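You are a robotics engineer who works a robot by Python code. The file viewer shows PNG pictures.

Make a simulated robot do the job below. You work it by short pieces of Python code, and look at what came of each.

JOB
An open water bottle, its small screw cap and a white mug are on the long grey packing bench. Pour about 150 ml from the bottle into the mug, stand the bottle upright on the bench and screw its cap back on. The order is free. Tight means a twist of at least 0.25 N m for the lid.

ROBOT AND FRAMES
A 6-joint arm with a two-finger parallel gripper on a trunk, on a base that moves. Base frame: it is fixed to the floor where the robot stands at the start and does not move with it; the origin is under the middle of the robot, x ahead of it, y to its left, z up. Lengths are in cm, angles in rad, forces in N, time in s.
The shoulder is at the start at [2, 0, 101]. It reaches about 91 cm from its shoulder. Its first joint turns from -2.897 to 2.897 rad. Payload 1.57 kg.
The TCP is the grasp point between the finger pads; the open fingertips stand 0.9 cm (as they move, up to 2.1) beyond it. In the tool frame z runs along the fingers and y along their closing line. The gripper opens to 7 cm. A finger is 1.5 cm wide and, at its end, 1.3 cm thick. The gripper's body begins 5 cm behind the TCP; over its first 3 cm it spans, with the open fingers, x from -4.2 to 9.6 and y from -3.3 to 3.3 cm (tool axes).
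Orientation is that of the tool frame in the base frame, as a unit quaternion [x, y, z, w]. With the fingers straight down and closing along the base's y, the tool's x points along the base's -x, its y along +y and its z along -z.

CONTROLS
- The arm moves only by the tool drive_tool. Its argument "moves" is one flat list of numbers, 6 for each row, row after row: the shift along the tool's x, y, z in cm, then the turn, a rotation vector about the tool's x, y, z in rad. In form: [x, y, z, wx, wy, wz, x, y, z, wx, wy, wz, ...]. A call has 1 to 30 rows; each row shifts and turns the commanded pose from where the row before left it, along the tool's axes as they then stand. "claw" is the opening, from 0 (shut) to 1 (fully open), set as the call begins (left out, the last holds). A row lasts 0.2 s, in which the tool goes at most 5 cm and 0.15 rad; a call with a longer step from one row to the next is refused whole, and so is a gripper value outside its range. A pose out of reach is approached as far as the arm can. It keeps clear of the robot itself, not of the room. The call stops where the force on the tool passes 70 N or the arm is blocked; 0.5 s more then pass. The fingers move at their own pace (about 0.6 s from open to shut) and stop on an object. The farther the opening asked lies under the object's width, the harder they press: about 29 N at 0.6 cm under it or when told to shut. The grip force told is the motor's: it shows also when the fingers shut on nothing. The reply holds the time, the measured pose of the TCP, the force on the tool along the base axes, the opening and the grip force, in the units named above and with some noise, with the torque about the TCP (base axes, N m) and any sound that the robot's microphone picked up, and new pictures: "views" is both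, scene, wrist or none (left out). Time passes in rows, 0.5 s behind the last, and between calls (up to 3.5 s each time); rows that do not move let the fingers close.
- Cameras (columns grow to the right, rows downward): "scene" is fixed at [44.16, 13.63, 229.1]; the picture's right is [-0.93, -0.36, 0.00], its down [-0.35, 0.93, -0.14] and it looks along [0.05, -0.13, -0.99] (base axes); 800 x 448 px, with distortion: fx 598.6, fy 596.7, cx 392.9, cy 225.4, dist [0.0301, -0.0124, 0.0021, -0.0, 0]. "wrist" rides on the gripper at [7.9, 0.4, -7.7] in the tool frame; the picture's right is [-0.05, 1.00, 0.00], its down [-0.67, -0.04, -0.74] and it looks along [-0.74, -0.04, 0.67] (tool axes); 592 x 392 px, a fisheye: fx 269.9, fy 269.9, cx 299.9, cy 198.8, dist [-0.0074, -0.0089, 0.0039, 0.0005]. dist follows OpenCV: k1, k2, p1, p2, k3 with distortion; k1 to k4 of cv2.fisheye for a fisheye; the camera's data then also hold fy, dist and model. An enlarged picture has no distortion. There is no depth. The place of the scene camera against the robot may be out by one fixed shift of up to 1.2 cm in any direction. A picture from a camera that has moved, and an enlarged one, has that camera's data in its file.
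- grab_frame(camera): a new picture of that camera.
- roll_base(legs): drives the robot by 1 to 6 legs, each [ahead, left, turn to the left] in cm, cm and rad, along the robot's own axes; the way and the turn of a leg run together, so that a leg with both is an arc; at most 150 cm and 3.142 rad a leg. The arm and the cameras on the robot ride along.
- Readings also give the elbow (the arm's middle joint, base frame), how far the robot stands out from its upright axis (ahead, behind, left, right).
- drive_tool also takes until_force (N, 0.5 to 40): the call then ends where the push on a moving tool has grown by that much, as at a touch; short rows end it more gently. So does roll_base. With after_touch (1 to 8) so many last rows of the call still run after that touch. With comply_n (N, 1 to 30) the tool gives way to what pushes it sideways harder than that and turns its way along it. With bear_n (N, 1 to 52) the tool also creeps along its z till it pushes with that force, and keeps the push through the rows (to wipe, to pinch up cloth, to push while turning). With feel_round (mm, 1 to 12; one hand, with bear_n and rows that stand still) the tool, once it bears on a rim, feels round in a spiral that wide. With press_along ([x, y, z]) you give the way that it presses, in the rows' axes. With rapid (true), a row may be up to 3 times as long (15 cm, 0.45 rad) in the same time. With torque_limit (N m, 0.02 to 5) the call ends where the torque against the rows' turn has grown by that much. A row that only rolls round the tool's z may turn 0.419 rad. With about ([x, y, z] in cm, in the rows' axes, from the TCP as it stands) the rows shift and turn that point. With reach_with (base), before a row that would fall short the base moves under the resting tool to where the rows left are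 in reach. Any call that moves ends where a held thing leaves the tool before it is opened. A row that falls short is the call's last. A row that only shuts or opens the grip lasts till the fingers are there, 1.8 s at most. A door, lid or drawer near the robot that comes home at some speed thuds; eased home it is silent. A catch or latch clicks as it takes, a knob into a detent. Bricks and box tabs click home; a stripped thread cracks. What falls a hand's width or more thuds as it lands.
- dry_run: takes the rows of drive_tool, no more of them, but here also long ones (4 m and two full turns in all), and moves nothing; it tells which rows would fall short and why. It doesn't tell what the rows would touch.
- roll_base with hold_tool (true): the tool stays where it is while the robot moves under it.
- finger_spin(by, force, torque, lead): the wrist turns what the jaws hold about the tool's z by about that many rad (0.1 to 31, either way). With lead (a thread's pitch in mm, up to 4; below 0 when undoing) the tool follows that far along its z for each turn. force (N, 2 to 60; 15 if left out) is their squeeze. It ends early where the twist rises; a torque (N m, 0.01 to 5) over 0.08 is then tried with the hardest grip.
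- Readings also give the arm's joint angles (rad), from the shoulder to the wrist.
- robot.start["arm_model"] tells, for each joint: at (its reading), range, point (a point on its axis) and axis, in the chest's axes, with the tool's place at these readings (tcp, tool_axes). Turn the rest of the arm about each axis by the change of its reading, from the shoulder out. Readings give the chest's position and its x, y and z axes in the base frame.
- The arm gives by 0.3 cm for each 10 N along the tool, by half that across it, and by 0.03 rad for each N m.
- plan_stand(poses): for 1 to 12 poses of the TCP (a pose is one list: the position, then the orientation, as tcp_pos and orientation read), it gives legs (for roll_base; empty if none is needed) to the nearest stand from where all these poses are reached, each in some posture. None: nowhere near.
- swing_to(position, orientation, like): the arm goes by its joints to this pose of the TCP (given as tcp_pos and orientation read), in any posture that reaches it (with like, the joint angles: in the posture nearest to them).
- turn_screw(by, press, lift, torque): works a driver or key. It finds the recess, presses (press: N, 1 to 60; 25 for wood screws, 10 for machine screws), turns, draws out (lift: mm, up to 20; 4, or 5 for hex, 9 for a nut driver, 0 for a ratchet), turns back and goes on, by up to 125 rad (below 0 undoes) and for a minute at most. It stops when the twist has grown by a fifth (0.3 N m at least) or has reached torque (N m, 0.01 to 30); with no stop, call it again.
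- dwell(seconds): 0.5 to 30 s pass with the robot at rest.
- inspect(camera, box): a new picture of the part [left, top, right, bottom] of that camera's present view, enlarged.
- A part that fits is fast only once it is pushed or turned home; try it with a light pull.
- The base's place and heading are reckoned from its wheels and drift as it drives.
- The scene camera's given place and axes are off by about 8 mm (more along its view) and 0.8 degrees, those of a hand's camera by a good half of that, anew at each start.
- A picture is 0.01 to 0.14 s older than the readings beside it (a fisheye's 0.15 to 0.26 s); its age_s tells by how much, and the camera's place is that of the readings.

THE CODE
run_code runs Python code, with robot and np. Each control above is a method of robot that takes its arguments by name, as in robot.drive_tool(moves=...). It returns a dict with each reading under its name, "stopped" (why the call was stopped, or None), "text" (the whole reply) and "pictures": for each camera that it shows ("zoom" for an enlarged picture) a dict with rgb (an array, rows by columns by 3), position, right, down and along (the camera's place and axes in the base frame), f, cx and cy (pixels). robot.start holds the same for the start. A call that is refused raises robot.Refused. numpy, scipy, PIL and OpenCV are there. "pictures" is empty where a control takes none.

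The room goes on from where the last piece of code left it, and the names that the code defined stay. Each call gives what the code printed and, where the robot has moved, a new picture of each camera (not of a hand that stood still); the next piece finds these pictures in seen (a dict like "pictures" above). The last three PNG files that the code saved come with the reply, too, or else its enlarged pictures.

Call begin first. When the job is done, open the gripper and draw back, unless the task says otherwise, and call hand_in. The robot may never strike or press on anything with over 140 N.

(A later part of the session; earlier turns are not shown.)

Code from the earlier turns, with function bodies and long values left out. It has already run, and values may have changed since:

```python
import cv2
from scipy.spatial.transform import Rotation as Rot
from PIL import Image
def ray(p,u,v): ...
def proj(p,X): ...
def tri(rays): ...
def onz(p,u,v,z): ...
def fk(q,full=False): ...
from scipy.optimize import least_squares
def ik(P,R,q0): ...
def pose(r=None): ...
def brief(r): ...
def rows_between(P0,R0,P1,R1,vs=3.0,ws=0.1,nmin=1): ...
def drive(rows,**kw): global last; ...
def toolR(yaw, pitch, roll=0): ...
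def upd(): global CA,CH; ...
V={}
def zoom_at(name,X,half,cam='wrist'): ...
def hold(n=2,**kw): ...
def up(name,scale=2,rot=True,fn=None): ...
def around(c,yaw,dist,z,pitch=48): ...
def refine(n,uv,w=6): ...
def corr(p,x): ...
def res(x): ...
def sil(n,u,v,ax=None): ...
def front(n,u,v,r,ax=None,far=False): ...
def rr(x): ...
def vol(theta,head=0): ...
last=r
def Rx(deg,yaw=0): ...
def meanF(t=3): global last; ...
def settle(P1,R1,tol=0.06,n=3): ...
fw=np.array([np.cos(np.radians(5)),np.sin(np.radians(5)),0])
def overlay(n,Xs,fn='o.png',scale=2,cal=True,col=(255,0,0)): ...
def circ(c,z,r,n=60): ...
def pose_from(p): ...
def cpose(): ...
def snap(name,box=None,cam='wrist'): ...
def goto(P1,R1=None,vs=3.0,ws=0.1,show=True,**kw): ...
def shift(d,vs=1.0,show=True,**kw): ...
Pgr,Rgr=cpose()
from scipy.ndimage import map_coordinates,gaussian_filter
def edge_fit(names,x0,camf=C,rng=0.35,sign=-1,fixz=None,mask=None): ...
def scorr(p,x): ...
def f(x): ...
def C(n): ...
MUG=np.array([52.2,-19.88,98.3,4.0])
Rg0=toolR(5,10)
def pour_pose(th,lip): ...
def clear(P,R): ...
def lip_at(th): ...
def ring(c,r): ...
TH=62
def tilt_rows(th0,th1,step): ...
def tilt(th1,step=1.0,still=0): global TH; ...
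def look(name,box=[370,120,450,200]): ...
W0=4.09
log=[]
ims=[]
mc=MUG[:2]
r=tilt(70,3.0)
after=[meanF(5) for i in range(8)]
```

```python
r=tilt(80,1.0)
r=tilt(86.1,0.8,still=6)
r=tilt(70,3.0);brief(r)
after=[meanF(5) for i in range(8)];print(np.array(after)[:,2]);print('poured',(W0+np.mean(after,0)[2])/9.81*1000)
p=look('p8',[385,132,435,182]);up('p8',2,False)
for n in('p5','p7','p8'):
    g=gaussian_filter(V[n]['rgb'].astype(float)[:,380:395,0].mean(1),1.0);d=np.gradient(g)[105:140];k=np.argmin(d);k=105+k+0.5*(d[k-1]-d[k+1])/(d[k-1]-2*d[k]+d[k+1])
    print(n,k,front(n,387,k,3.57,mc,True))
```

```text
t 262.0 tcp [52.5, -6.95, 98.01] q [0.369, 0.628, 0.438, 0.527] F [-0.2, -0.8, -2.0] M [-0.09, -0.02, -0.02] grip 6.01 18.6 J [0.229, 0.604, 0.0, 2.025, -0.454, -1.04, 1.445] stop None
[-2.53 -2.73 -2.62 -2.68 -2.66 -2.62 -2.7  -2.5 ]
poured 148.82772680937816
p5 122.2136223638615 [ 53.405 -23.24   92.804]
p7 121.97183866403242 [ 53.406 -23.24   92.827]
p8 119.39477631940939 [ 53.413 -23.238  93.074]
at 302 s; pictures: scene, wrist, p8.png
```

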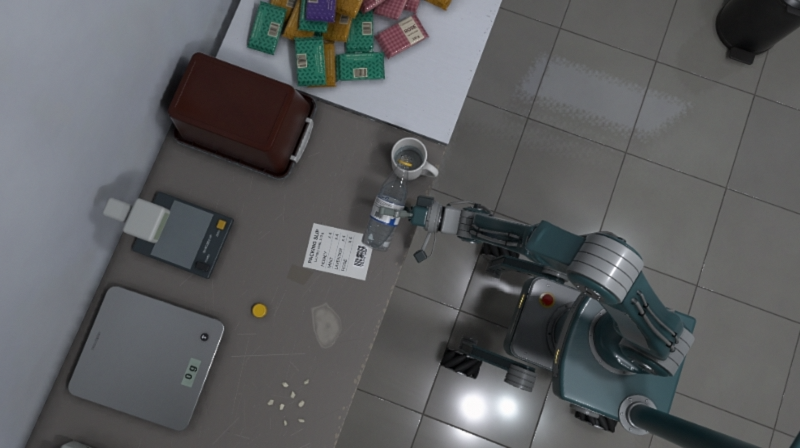

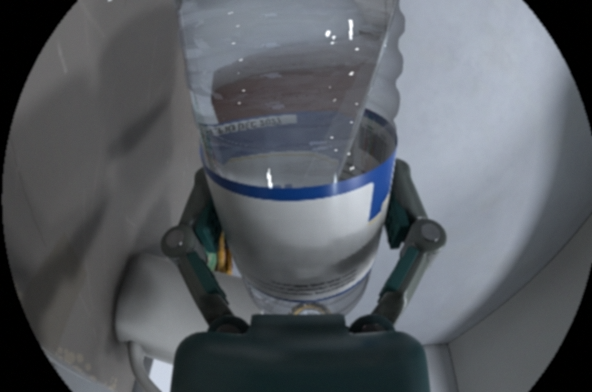

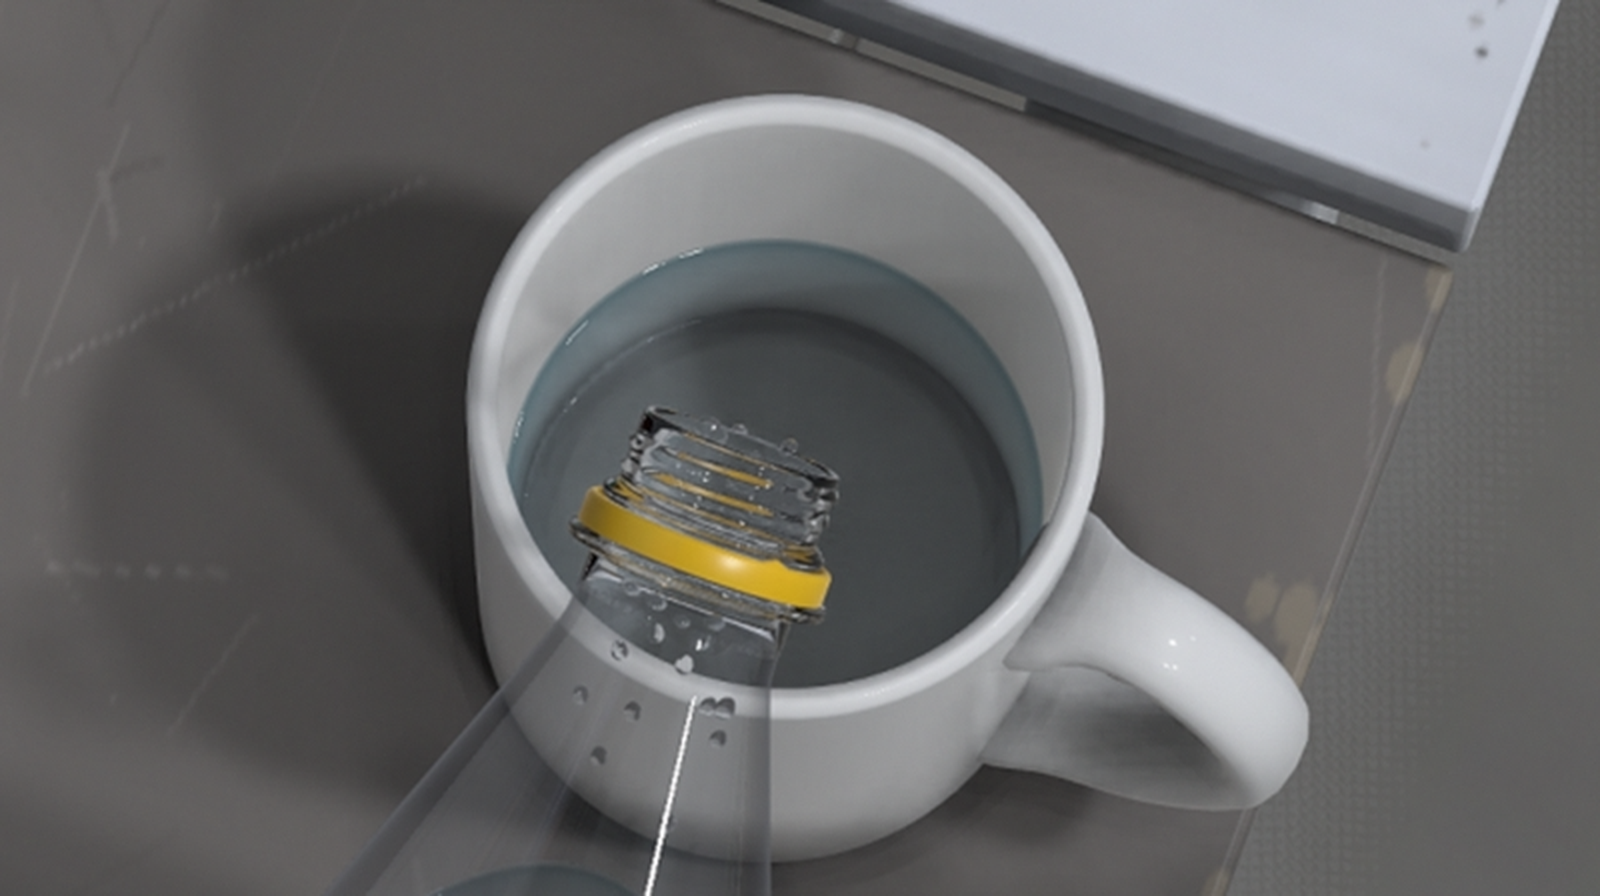

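```python
r=tilt(55,1.5)
goto([52.4,1,101.5],Rx(50)@toolR(0,10),vs=1.0,ws=.04)
goto([52.4,5,102],toolR(0,10),vs=1.0,ws=.05)
goto([52.4,16.58,100.3],Rg0,vs=1.0,ws=.02)
print(meanF(3),cpose())
snap('h7',[150,30,450,330])
Image.fromarray(np.hstack([V['h5']['rgb'],V['h7']['rgb']])).save('o.png')
a_=V['h5']['rgb'].mean(2);b_=V['h7']['rgb'].mean(2)
Image.fromarray(np.dstack([a_,b_,b_]).astype(np.uint8)).resize((1184,1184)).save('o2.png')
look('p9',[330,110,470,290]);up('p9',2,False)
```

```text
t 307.0 tcp [52.31, 1.02, 101.45] q [0.276, 0.693, 0.325, 0.582] F [0.0, 0.1, -2.6] M [-0.06, 0.01, 0.03] grip 6.01 18.9 J [0.038, 0.48, 0.0, 2.066, -0.216, -0.874, 1.007] stop None
t 311.6 tcp [52.42, 5.15, 102.12] q [-0.002, 0.766, 0.003, 0.643] F [-0.2, -0.1, -2.4] M [0.0, 0.0, 0.05] grip 6.01 18.6 J [-0.11, 0.449, 0.0, 2.049, 0.155, -0.759, -0.091] stop None
t 314.5 tcp [52.31, 16.44, 100.29] q [-0.034, 0.767, 0.024, 0.64] F [0.2, -0.4, -3.0] M [0.0, -0.02, -0.01] grip 6.01 18.4 J [-0.326, 0.524, 0.0, 1.979, 0.346, -0.78, -0.211] stop None
[-0.03  0.04 -2.61] (array([ 52.33 ,  16.547, 100.284]), array([[-0.178, -0.084,  0.98 ],
       [-0.021,  0.996,  0.081],
       [-0.984, -0.006, -0.179]]))
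at 317 s; pictures: scene, wrist, o.png, o2.png, p9.png
```

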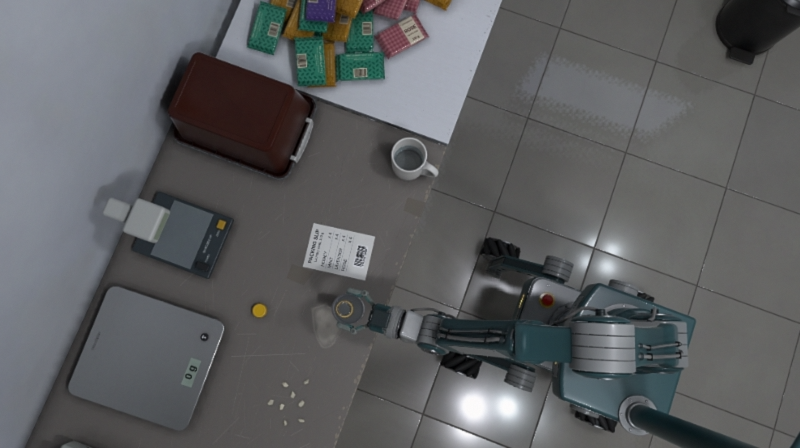

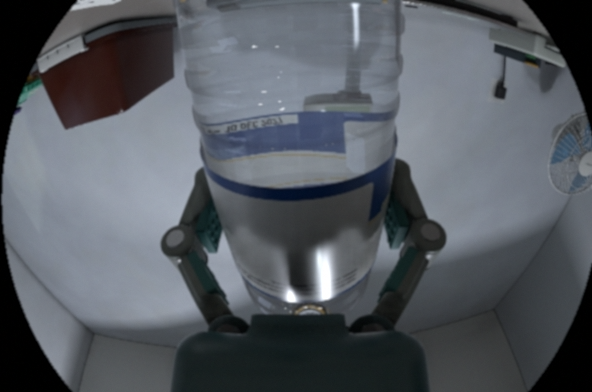

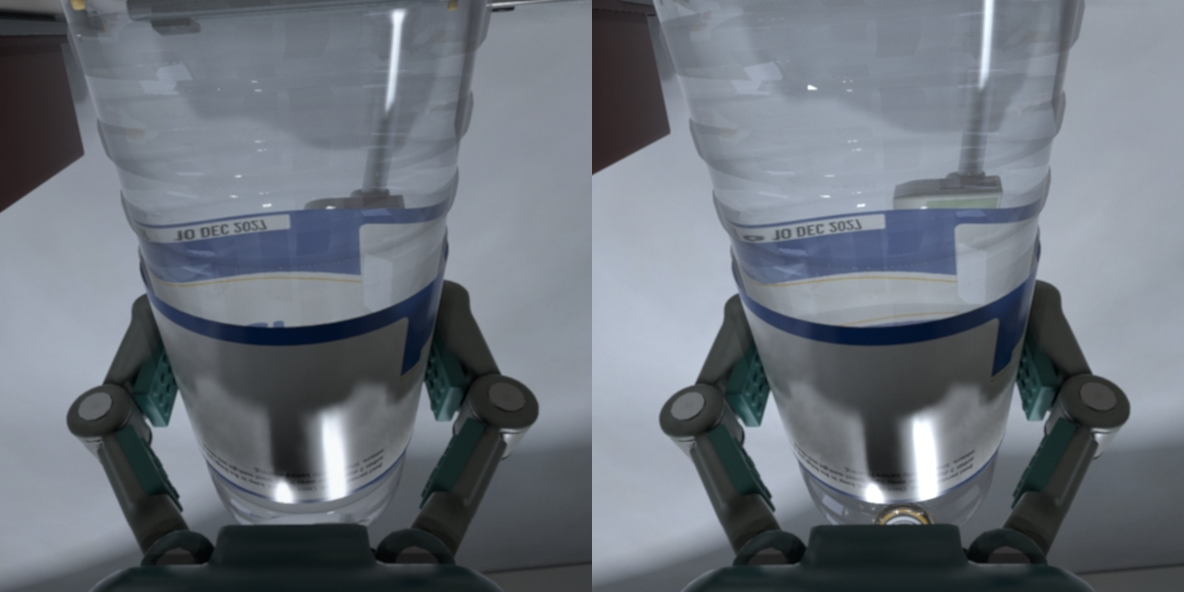

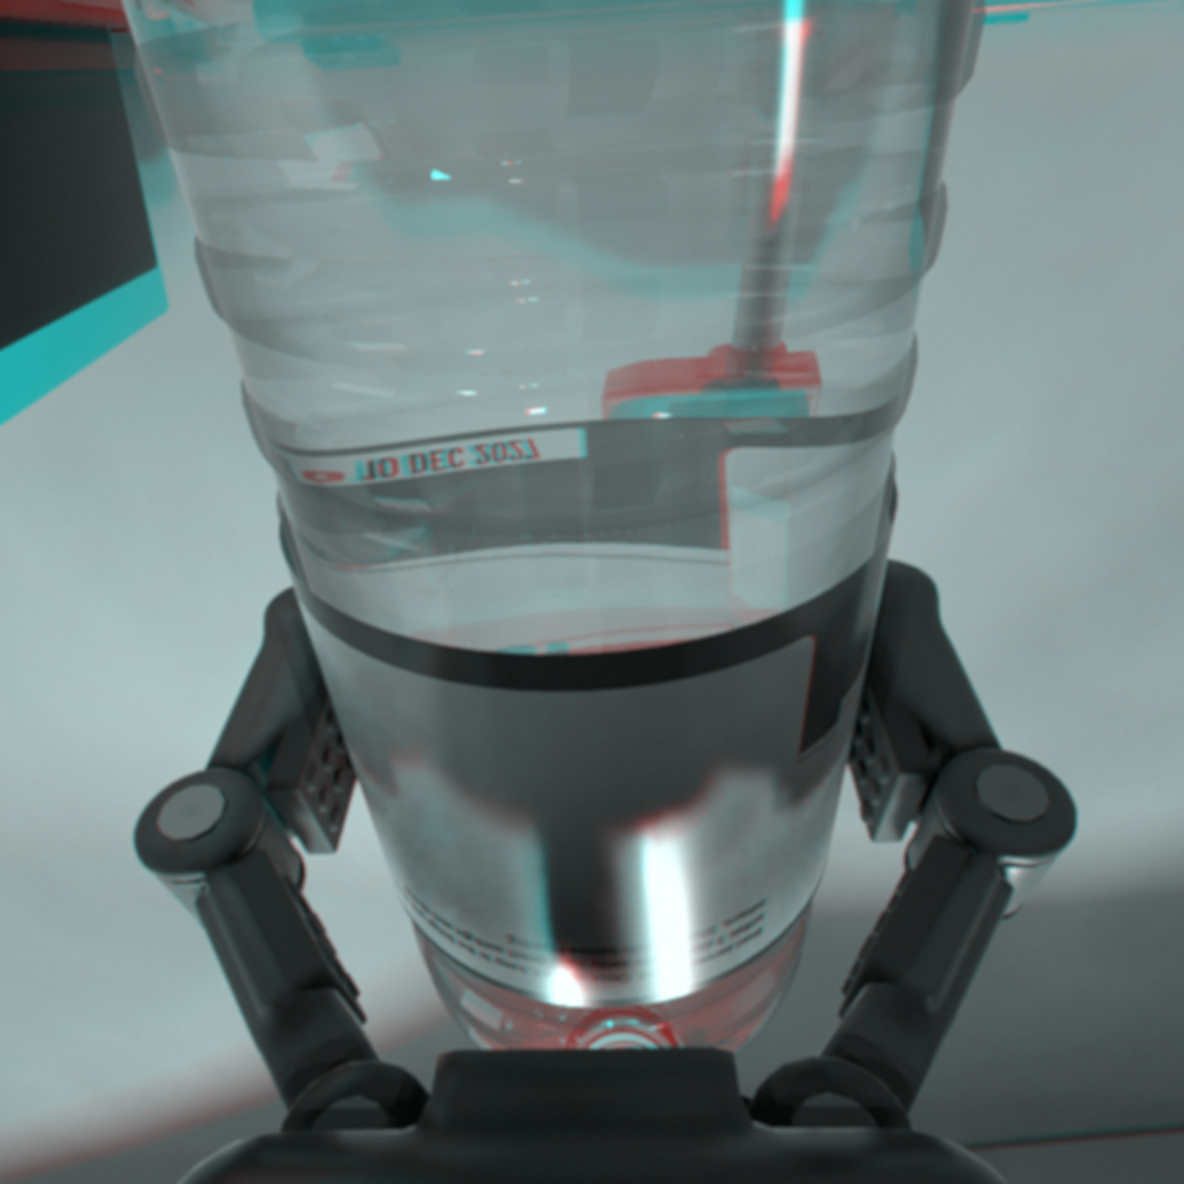

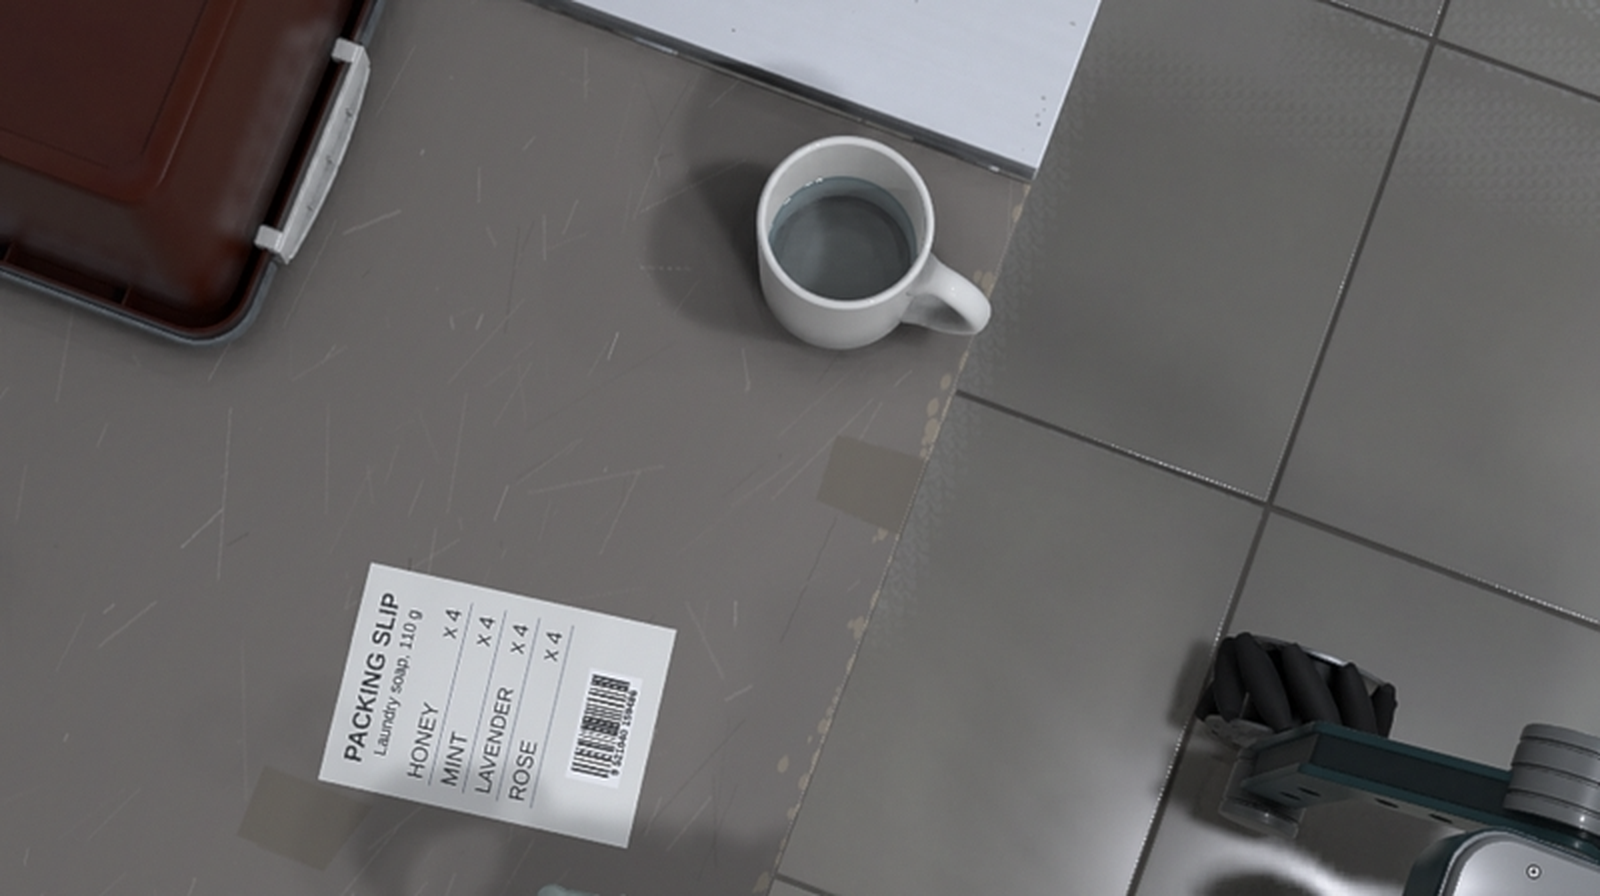

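```python
goto([52.4,16.58,98.5],Rgr,vs=.4,ws=.005)
r=shift([0,0,-1.2],vs=0.08,until_force=2.5)
print(meanF(2),cpose())
```

```text
t 319.0 tcp [52.39, 16.53, 98.69] q [-0.032, 0.765, 0.035, 0.643] F [-1.2, 0.0, -2.1] M [-0.01, 0.02, 0.02] grip 6.01 18.4 J [-0.323, 0.564, 0.0, 1.983, 0.311, -0.826, -0.161] stop None
t 322.1 tcp [52.33, 16.56, 97.88] q [-0.032, 0.764, 0.035, 0.643] F [0.4, -0.2, 0.0] M [-0.03, 0.01, 0.02] grip 6.01 18.5 J [-0.321, 0.579, 0.0, 1.981, 0.307, -0.838, -0.157] stop stopped in row 13: the force on the tool changed by as much as was asked; the commanded pose now lies on the row's line, as far along as the tool got
[-0.52  0.04 -0.91] (array([52.373, 16.406, 97.878]), array([[-0.173, -0.092,  0.981],
       [-0.005,  0.996,  0.092],
       [-0.985,  0.011, -0.173]]))
at 324 s; pictures: scene, wrist
```

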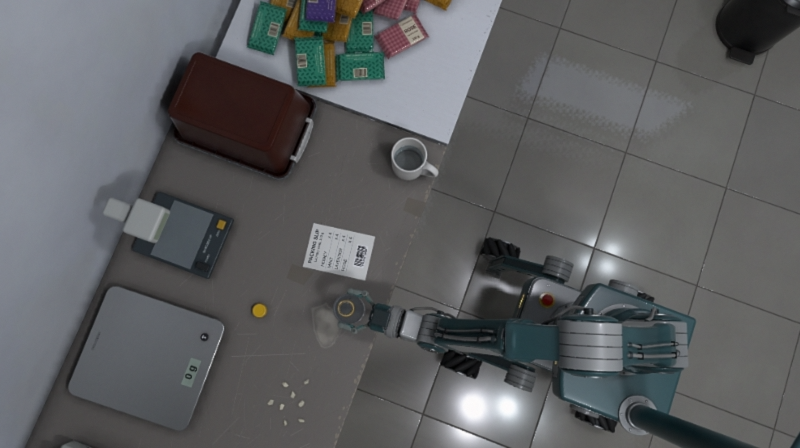

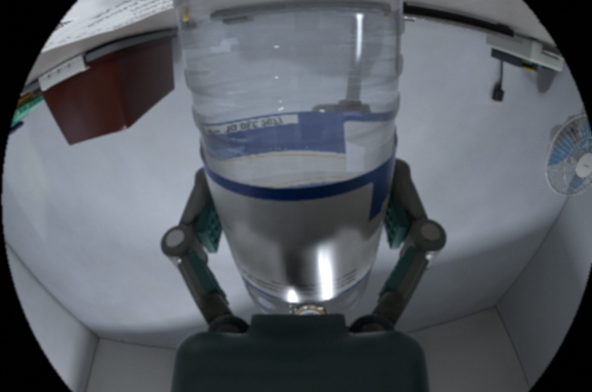

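```python
shift([0,0,-0.08],vs=0.04);print(meanF(1.5))
r=hold(3,claw=6.3/7);brief(r)
r=hold(3,claw=1.0);brief(r)
print(meanF(1.5))
shift(-3.0*fw,vs=.3,until_force=2)
shift(-7.0*fw,vs=1.0)
```

```text
t 324.6 tcp [52.33, 16.55, 97.88] q [-0.031, 0.765, 0.033, 0.642] F [-1.0, 0.4, -1.3] M [-0.02, 0.04, 0.01] grip 6.01 18.5 J [-0.321, 0.579, 0.0, 1.981, 0.307, -0.838, -0.155] stop None
[-0.25  0.19 -0.83]
t 326.9 tcp [52.3, 16.55, 97.85] q [-0.033, 0.765, 0.034, 0.642] F [-0.4, 0.6, 0.0] M [0.01, -0.01, -0.02] grip 6.3 0.1 J [-0.323, 0.579, 0.0, 1.983, 0.307, -0.838, -0.157] stop None
t 327.9 tcp [52.34, 16.52, 97.87] q [-0.033, 0.765, 0.034, 0.642] F [0.0, -0.1, -0.6] M [-0.02, 0.01, -0.02] grip 6.99 0.1 J [-0.321, 0.578, 0.0, 1.981, 0.307, -0.834, -0.159] stop None
[-0.12 -0.19  0.19]
t 331.9 tcp [49.35, 16.3, 97.86] q [-0.033, 0.765, 0.034, 0.642] F [1.0, -0.6, -0.4] M [-0.06, -0.01, 0.03] grip 6.99 0.2 J [-0.339, 0.529, 0.0, 2.082, 0.316, -0.887, -0.148] stop None
t 333.9 tcp [42.51, 15.43, 97.81] q [-0.034, 0.765, 0.035, 0.642] F [0.3, -1.1, -0.1] M [0.01, 0.01, 0.03] grip 6.99 0.0 J [-0.384, 0.421, 0.0, 2.306, 0.342, -1.002, -0.126] stop None
at 334 s; pictures: scene, wrist
```

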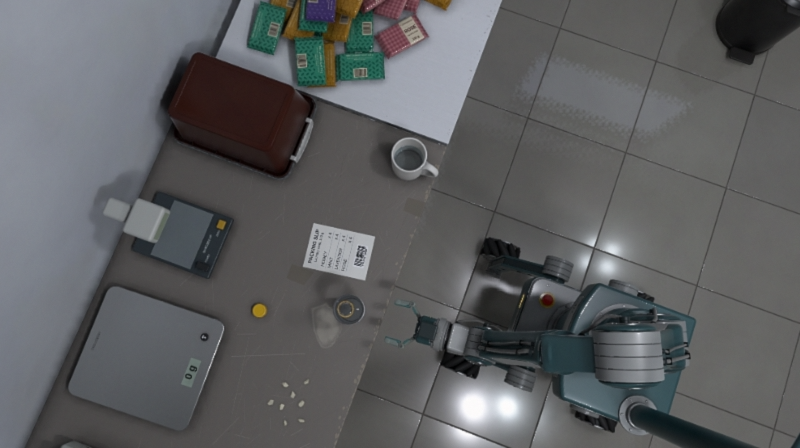

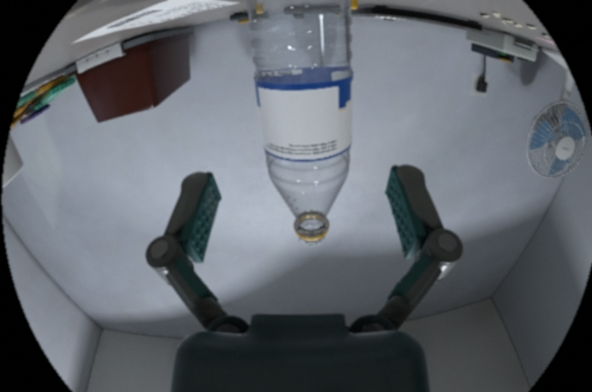

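```python
goto([40,10,108],toolR(0,10),vs=2)
goto([40,0,120],toolR(0,10),vs=3)
R=toolR(0,90);q,e=ik(np.array([26,0,125.]),R,[0,0,0,1.5,0,1.6,0]);print(q,e)
q0=np.array(last['joint angles'])
print([fk(q0+(q-q0)*t)[0].round(0).tolist() for t in np.linspace(0,1,6)])
r=robot.swing_to(position=[26,0,125],orientation=list(Rot.from_matrix(R).as_quat()),like=list(q));last=r;brief(r)
print(r['stands out'],r['robot x, y, heading'])
p=snap('s3',[400,200,620,420],'scene');up('s3',2,False)
print('handle',tri([ray(C('e3'),402,6),ray(C('f3_full'),428,17)]))
```

```text
t 335.5 tcp [39.82, 10.18, 108.18] q [0.001, 0.765, 0.001, 0.644] F [0.4, -0.2, -0.2] M [0.02, 0.05, -0.01] grip 6.99 0.1 J [-0.312, 0.082, 0.0, 2.372, 0.461, -0.757, -0.286] stop None
t 337.9 tcp [40.09, -0.07, 120.15] q [-0.002, 0.764, -0.001, 0.645] F [0.6, 0.2, 0.0] M [-0.02, 0.0, 0.04] grip 6.99 0.1 J [0.009, -0.162, 0.0, 2.234, -0.014, -0.332, 0.009] stop None
[ 0.002 -0.088  0.     1.578  0.     1.652  0.001] 1.0905834739537812e-10
[[40.0, -0.0, 120.0], [40.0, -0.0, 119.0], [39.0, -0.0, 119.0], [36.0, -0.0, 120.0], [31.0, -0.0, 122.0], [26.0, -0.0, 125.0]]
t 341.3 tcp [26.0, 0.04, 124.98] q [0.0, 1.0, 0.001, 0.001] F [-1.3, -0.6, -1.0] M [0.0, 0.0, 0.03] grip 6.99 0.2 J [0.005, -0.091, 0.0, 1.578, 0.002, 1.655, -0.003] stop None
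[42.1, 33.6, 28.7, 28.7] [-11.6, 0.15, 0.003]
handle (array([46.579, 13.538, 78.339]), [0.038223023480969134, 0.03822302348097725])
at 341 s; pictures: scene, wrist, s3.png
```

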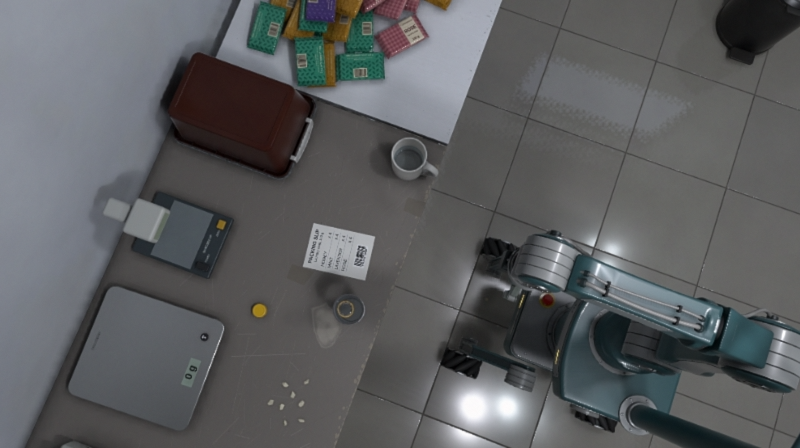

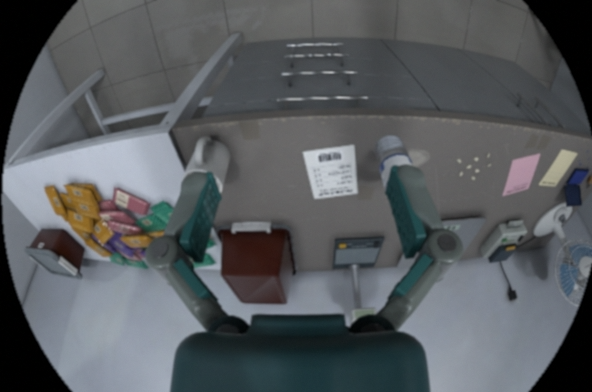

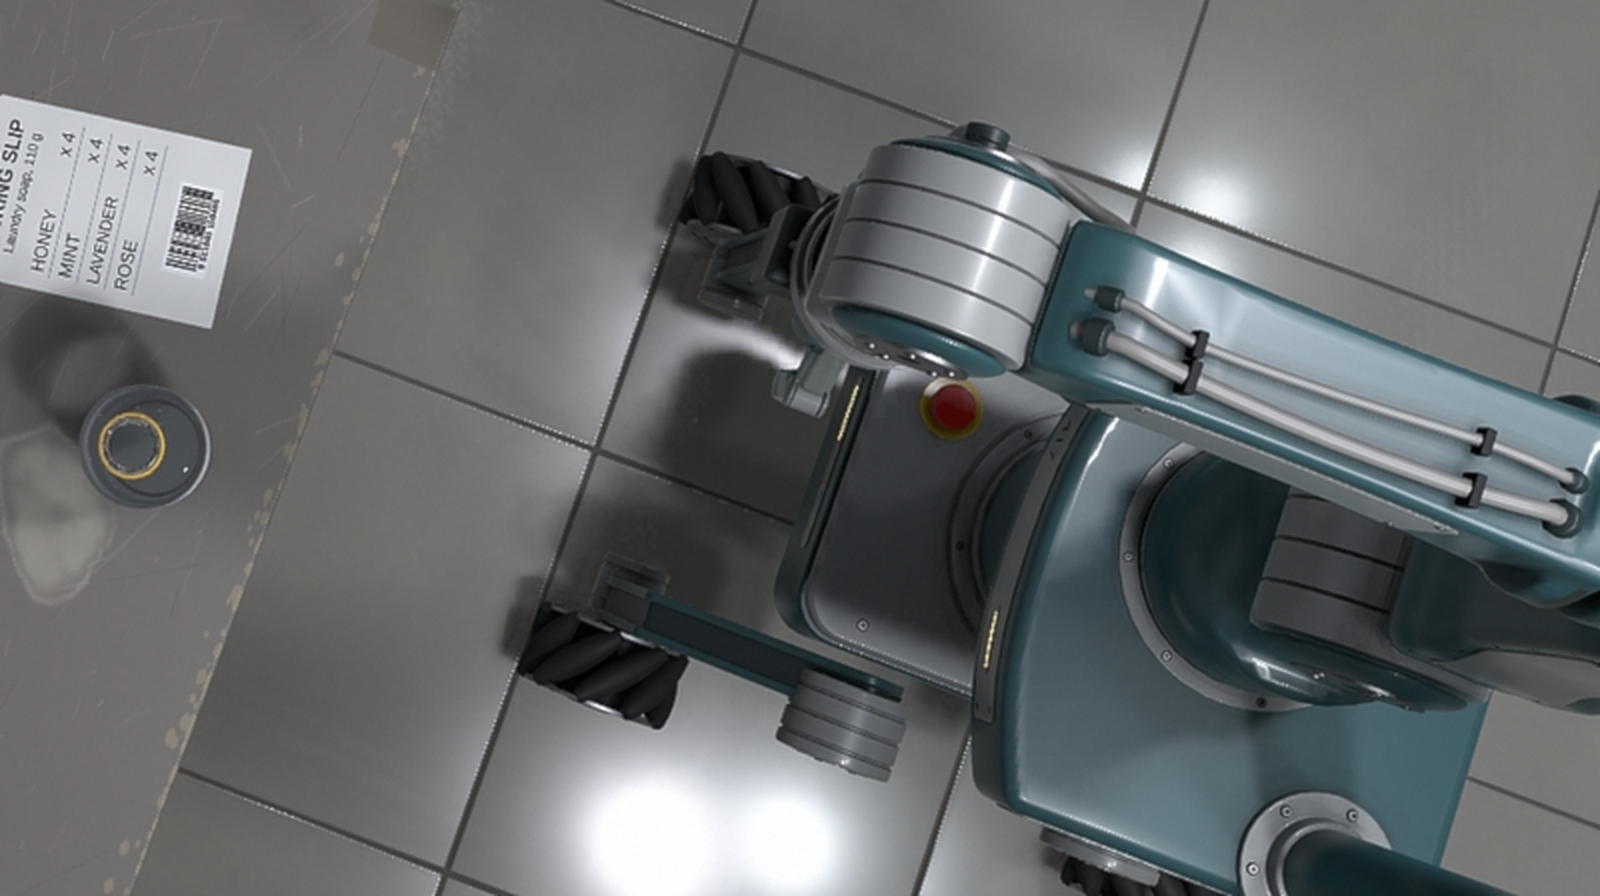

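```python
print('wheel front',onz(C('s3'),260,330,7),onz(C('s3'),342,105,7))
r=robot.roll_base(legs=[[0,36,0],[18,0,0]]);last=r;upd();print(r['text'])
```

```text
wheel front [20.195 24.689  7.   ] [ 19.891 -18.192   7.   ]
time_s: 344.9
tcp_pos: [44.0, 35.76, 124.93]
orientation: [0.001, 1.0, 0.0, 0.0]
wrist_force: [0.0, 0.1, 0.0]
moment: [-0.04, -0.02, 0.01]
grip_width: 6.99
grip_force: 0.1
joint angles: [0.005, -0.091, 0.0, 1.578, 0.002, 1.653, -0.003]
elbow: [8.53, 35.58, 137.28]
robot x, y, heading: [6.0, 35.68, -0.002]
stands out: [42.2, 37.1, 32.0, 31.9]
chest position: [6.07, 35.76, 100.9]
chest axes: [[1.0, 0.0019, -0.0007], [-0.0019, 1.0, -0.0016], [0.0007, 0.0016, 1.0]]
at 345 s; pictures: scene, wrist
```

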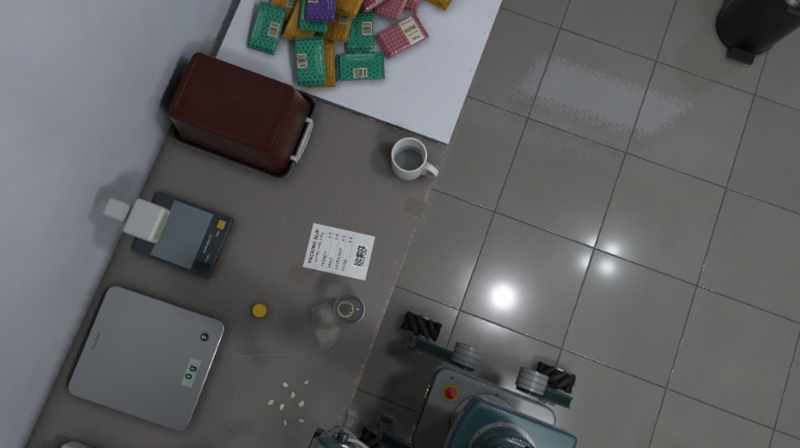

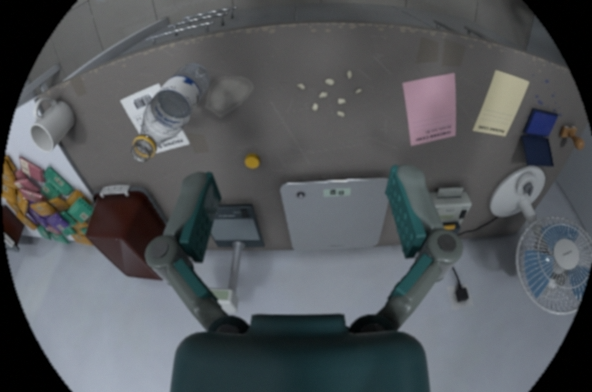

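```python
def segdist(a,b,c):
    t=np.clip((c-a)@(b-a)/((b-a)@(b-a)),0,1);return np.linalg.norm(a+t*(b-a)-c)
def armclear(q):
    P,R,pts=fk(q,True);mouth=np.array([52.2,16.6,110]);return round(min(segdist(pts[3],pts[5],mouth),segdist(pts[5],P,mouth)),1)
q=last['joint angles']
for P,R in [([62,28,104],toolR(-10,90)),([66,25.5,96],toolR(-10,90)),([72,24.4,97],toolR(-10,90)),([72,24.4,91],toolR(-10,90)),([66,30,110],toolR(-10,90)),([56,30,118],toolR(-10,90)),([52.2,16.6,116],toolR(-25,90))]:
    q,e=ik(np.array(P,float),R,q);print(P,q,round(e,3),armclear(q))
goto([56,34,112],toolR(-10,90))
goto([64,28,101],toolR(-20,90));hold()
zoom_at('k1',[72,24.4,89.5],30)
goto([67,25.5,96],toolR(-10,90),vs=2);hold()
zoom_at('k2',[72,24.4,89.5],40)
```

```text
[62, 28, 104] [0.143 0.464 0.    1.454 0.001 1.224 0.033] 0.0 15.0
[66, 25.5, 96] [0.176 0.655 0.    1.371 0.001 1.116 0.001] 0.0 14.3
[72, 24.4, 97] [ 0.176  0.841  0.     1.009  0.001  1.291 -0.   ] 0.0 14.4
[72, 24.4, 91] [ 0.176  0.894  0.     1.083  0.001  1.165 -0.   ] 0.0 12.4
[66, 30, 110] [0.1   0.554 0.    1.142 0.001 1.445 0.077] 0.0 19.2
[56, 30, 118] [0.12  0.243 0.    1.382 0.001 1.516 0.057] 0.0 16.1
[52.2, 16.6, 116] [0.41  0.236 0.    1.447 0.001 1.458 0.029] 0.0 6.0
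t 347.1 tcp [55.96, 33.74, 112.24] q [0.087, 0.996, -0.001, 0.0] F [0.9, 0.3, 0.3] M [-0.03, 0.03, -0.02] grip 6.99 0.1 J [0.044, 0.232, 0.0, 1.553, -0.002, 1.356, 0.134] stop None
t 348.7 tcp [63.89, 28.22, 101.06] q [0.175, 0.985, 0.0, -0.001] F [1.3, -0.1, 0.0] M [-0.01, 0.0, -0.01] grip 6.99 0.0 J [0.136, 0.529, 0.0, 1.431, 0.002, 1.182, 0.216] stop None
t 350.4 tcp [67.18, 25.32, 95.99] q [0.087, 0.996, 0.001, -0.002] F [0.5, 1.1, 0.0] M [0.04, -0.01, -0.01] grip 6.99 0.0 J [0.176, 0.677, 0.0, 1.323, 0.005, 1.141, -0.002] stop None
at 351 s; pictures: scene, wrist, 243_zoom.png, 248_zoom.png
```

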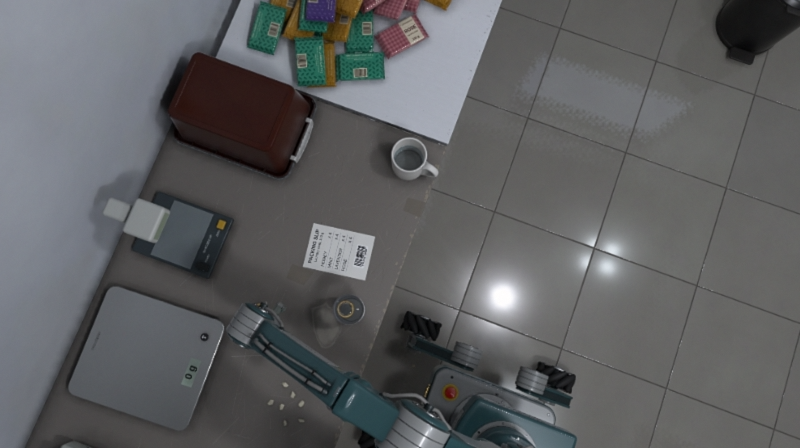

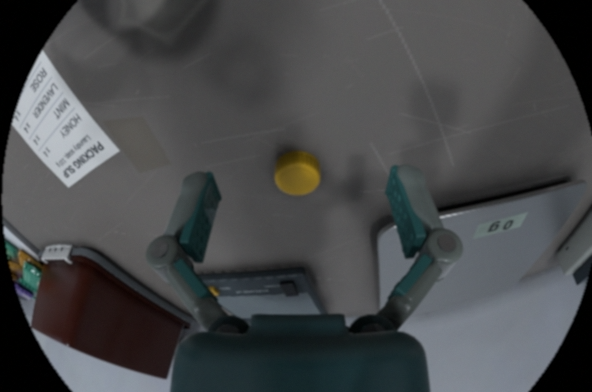

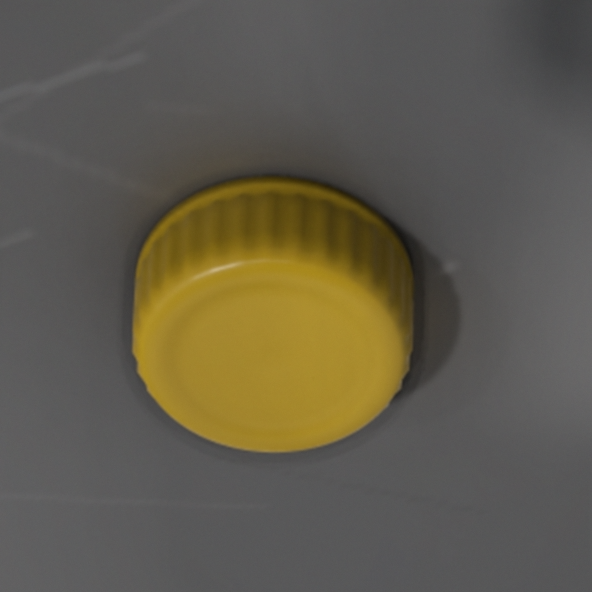

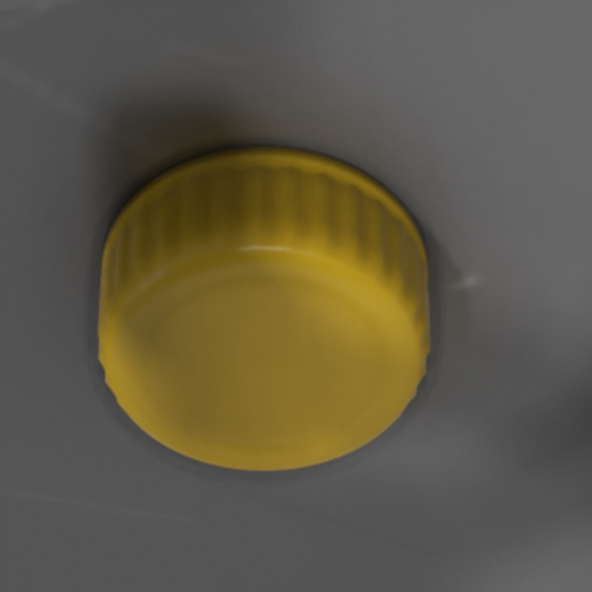

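```python
from scipy.spatial import ConvexHull
def ymask(rgb):
    f=gaussian_filter(rgb.astype(float),(1,1,0));s=(f[...,0]+f[...,1])/2-f[...,2]
    m=(s>0.33*(f[...,0]+f[...,1])/2)&(f[...,0]>=f[...,1])&(s>18)
    n,lab,st,_=cv2.connectedComponentsWithStats(m.astype(np.uint8));k=1+np.argmax(st[1:,4]);return lab==k
def contour(n,step=8):
    m=ymask(V[n]['rgb']);c=max(cv2.findContours(m.astype(np.uint8),cv2.RETR_EXTERNAL,cv2.CHAIN_APPROX_NONE)[0],key=len)[:,0].astype(float);return c[::step]
def hull_dist(p,X,c):
    uv=proj(p,X);H=ConvexHull(uv);return (c@H.equations[:,:2].T+H.equations[:,2]).max(1)
def cyl(x,ch=0.1): return np.vstack([circ(x,x[2],x[4],90),circ(x,x[2]+x[3]-ch,x[4],90),circ(x,x[2]+x[3],x[4]-ch,90)])
def fit_cap(names,x0,prior=None):
    cs={n:contour(n) for n in names};ps={n:C(n) for n in names}
    def f(x):
        o=[hull_dist(ps[n],cyl(x),cs[n])*np.linalg.norm(ps[n]['position']-x[:3])/ps[n]['f'] for n in names]
        if prior is not None:o.append((x-x0)*np.array(prior))
        return np.concatenate(o)
    s=least_squares(f,x0,loss='soft_l1',f_scale=.03);return s.x,np.median(abs(s.fun))
x0=np.array([72,24.4,88.65,1.25,1.55])
print(fit_cap(['k1','k2'],x0))
for n in('k1','k2'):print(fit_cap([n],x0,[0,0,10,0,0]))
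hold(4,claw=3.0/7)
goto([66.5,25.5,92.2],toolR(-10,90),vs=1)
r=shift([0,0,-2.4],vs=.08,until_force=2.0)
print(meanF(1.5),cpose()[0],last['tcp_pos'])
Ztouch=(cpose()[0][2]+last['tcp_pos'][2])/2
snap('k3',[220,90,380,250]);up('k3',1,False)
shift([0,0,3],vs=1)
```

```text
(array([71.809, 24.135, 88.796,  1.207,  1.542]), np.float64(0.021972757299472744))
(array([71.966, 24.058, 88.65 ,  1.236,  1.561]), np.float64(0.009038762905057424))
(array([71.898, 24.118, 88.65 ,  1.235,  1.547]), np.float64(0.00884294239700111))
t 353.6 tcp [66.39, 25.52, 92.38] q [0.084, 0.996, 0.003, 0.001] F [0.1, 0.0, 0.4] M [0.02, 0.01, 0.02] grip 3.03 0.1 J [0.176, 0.695, 0.0, 1.403, 0.009, 1.04, -0.012] stop None
Traceback (most recent call last):
  File "code35", line 24, in <module>
    r=shift([0,0,-2.4],vs=.08,until_force=2.0)
  File "code18", line 23, in shift
    r=drive(rows_between(P0,R0,P0+d,R0,vs,1),**kw)
  File "code3", line 39, in drive
    r=robot.drive_tool(moves=[float(x) for x in np.array(rows).ravel()],**kw);last=r;return r
Refused: moves must be a list of 6 to 180 entries
at 354 s; pictures: scene, wrist
```

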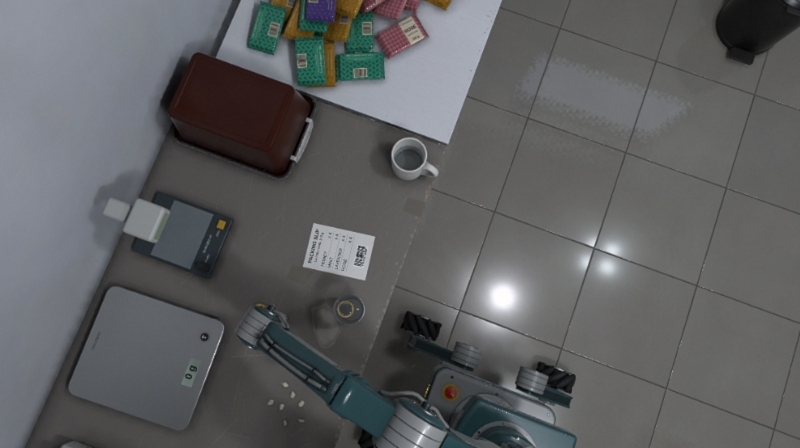

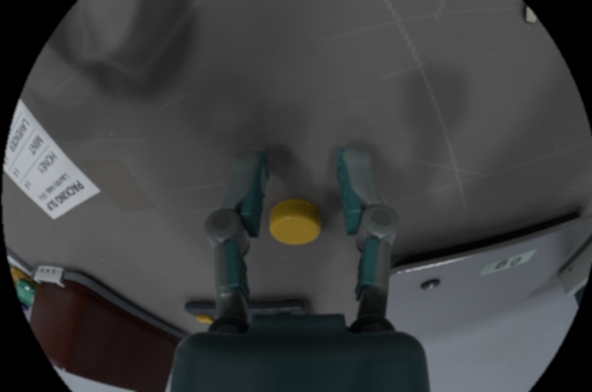

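```python
r=shift([0,0,-2.3],vs=.08,until_force=2.0)
print(meanF(1.5),cpose()[0],last['tcp_pos'])
Ztouch=(cpose()[0][2]+last['tcp_pos'][2])/2
snap('k3',[220,90,380,250]);up('k3',1,False)
shift([0,0,3],vs=1)
```

```text
t 358.3 tcp [66.45, 25.58, 90.82] q [0.084, 0.996, 0.003, 0.002] F [0.1, 0.0, 1.1] M [-0.05, 0.02, 0.06] grip 3.03 0.2 J [0.176, 0.714, 0.0, 1.415, 0.007, 1.007, -0.01] stop stopped in row 21: the force on the tool changed by as much as was asked; the commanded pose now lies on the row's line, as far along as the tool got
[ 0.51 -0.74  1.42] [66.47  25.524 90.707] [66.45, 25.59, 90.82]
t 361.4 tcp [66.57, 25.49, 93.73] q [0.083, 0.997, 0.004, 0.001] F [0.6, 0.1, -0.2] M [0.01, 0.0, 0.0] grip 3.03 0.1 J [0.176, 0.681, 0.0, 1.388, 0.009, 1.07, -0.01] stop None
at 361 s; pictures: scene, wrist, k3.png
```

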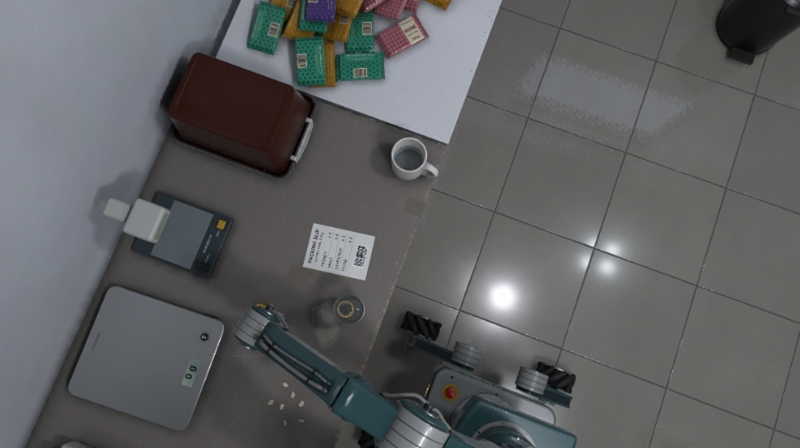

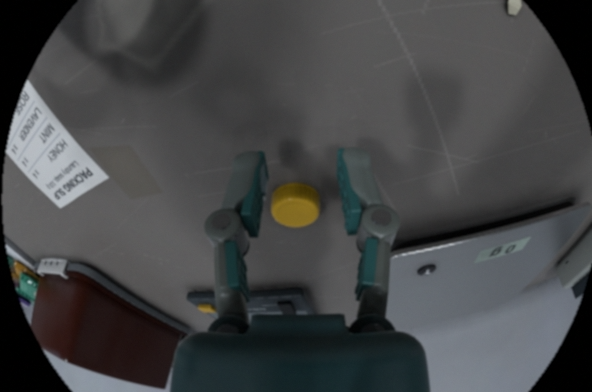

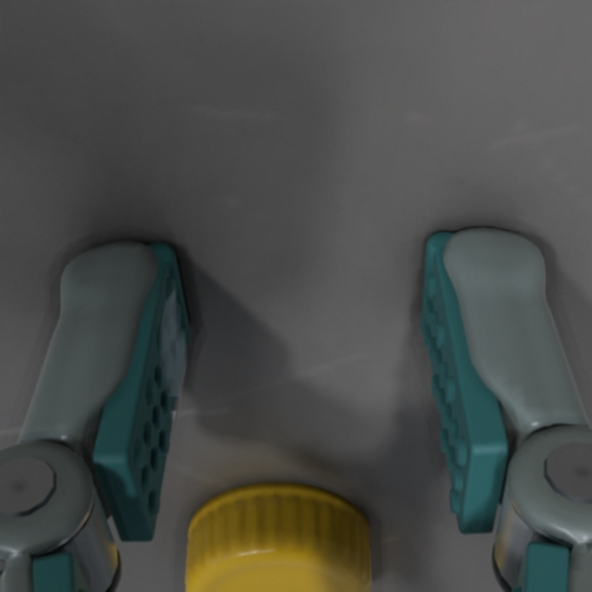

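```python
hold(3,claw=4.6/7)
goto([71.87,24.12,93.0],toolR(-10,90),vs=1.5);hold()
BOX=[255,110,355,210]
def roll(a,step=.2,**kw):
    n=int(np.ceil(abs(a)/step-1e-9));return drive([[0,0,0,0,0,a/n]]*n,**kw)
names=[]
def capsnap(n):
    hold(1);p=snap(n,BOX);names.append(n);print(n,last['joint angles'])
capsnap('r0');roll(np.pi/2);capsnap('r1');roll(-np.pi/2);capsnap('r2');roll(-np.pi/2);capsnap('r3');roll(np.pi/2)
# everything in the tool frame
def Ctool(n):
    p=C(n);P,R=V[n]['tcp'];q=dict(p);q['position']=R.T@(p['position']-P)
    for k in('right','down','along'):q[k]=R.T@p[k]
    return q
def fit_tool(n,x0,w=(0,0,0,3,3)):
    p=Ctool(n);c=contour(n)
    F=np.diag([1,1,-1.])
    f=lambda x:np.r_[hull_dist(p,cyl(x)@F,c)*12/p['f'],(x-x0)*np.array(w)]
    s=least_squares(f,x0,loss='soft_l1',f_scale=.03);return s.x
for n in names:print(n,fit_tool(n,np.array([0,0,-4.3,1.235,1.55]),(0,0,0,10,10)),fit_tool(n,np.array([0,0,-4.3,1.235,1.55]),(0,0,10,1,1)),V[n]['tcp'][0])
Image.fromarray(np.vstack([np.hstack([V[n]['rgb'] for n in names[:2]]),np.hstack([V[n]['rgb'] for n in names[2:]])])).save('o.png')
```

```text
t 364.1 tcp [71.63, 24.05, 93.18] q [0.089, 0.996, 0.003, -0.001] F [0.1, 0.3, -0.2] M [0.01, 0.03, -0.01] grip 4.61 0.0 J [0.183, 0.85, 0.0, 1.094, 0.007, 1.196, -0.009] stop None
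r0 [0.185, 0.85, 0.0, 1.093, 0.007, 1.196, -0.009]
r1 [0.183, 0.85, 0.0, 1.091, 0.007, 1.194, 1.566]
r2 [0.183, 0.855, 0.0, 1.082, 0.009, 1.208, -0.009]
r3 [0.183, 0.85, 0.0, 1.091, 0.01, 1.197, -1.581]
r0 [-0.133  0.047 -4.505  1.235  1.55 ] [ 0.015  0.057 -4.3    1.226  1.519] [71.772 24.056 93.242]
r1 [-0.067  0.35  -4.658  1.234  1.551] [ 0.122  0.357 -4.3    1.098  1.529] [71.86  24.033 93.162]
r2 [-0.103 -0.054 -4.546  1.235  1.55 ] [ 0.065 -0.04  -4.3    1.205  1.518] [71.883 24.165 93.177]
r3 [ 0.065 -0.139 -4.799  1.231  1.552] [ 0.131 -0.138 -4.3    0.717  1.598] [71.724 24.086 93.292]
at 374 s; pictures: scene, wrist, o.png
```

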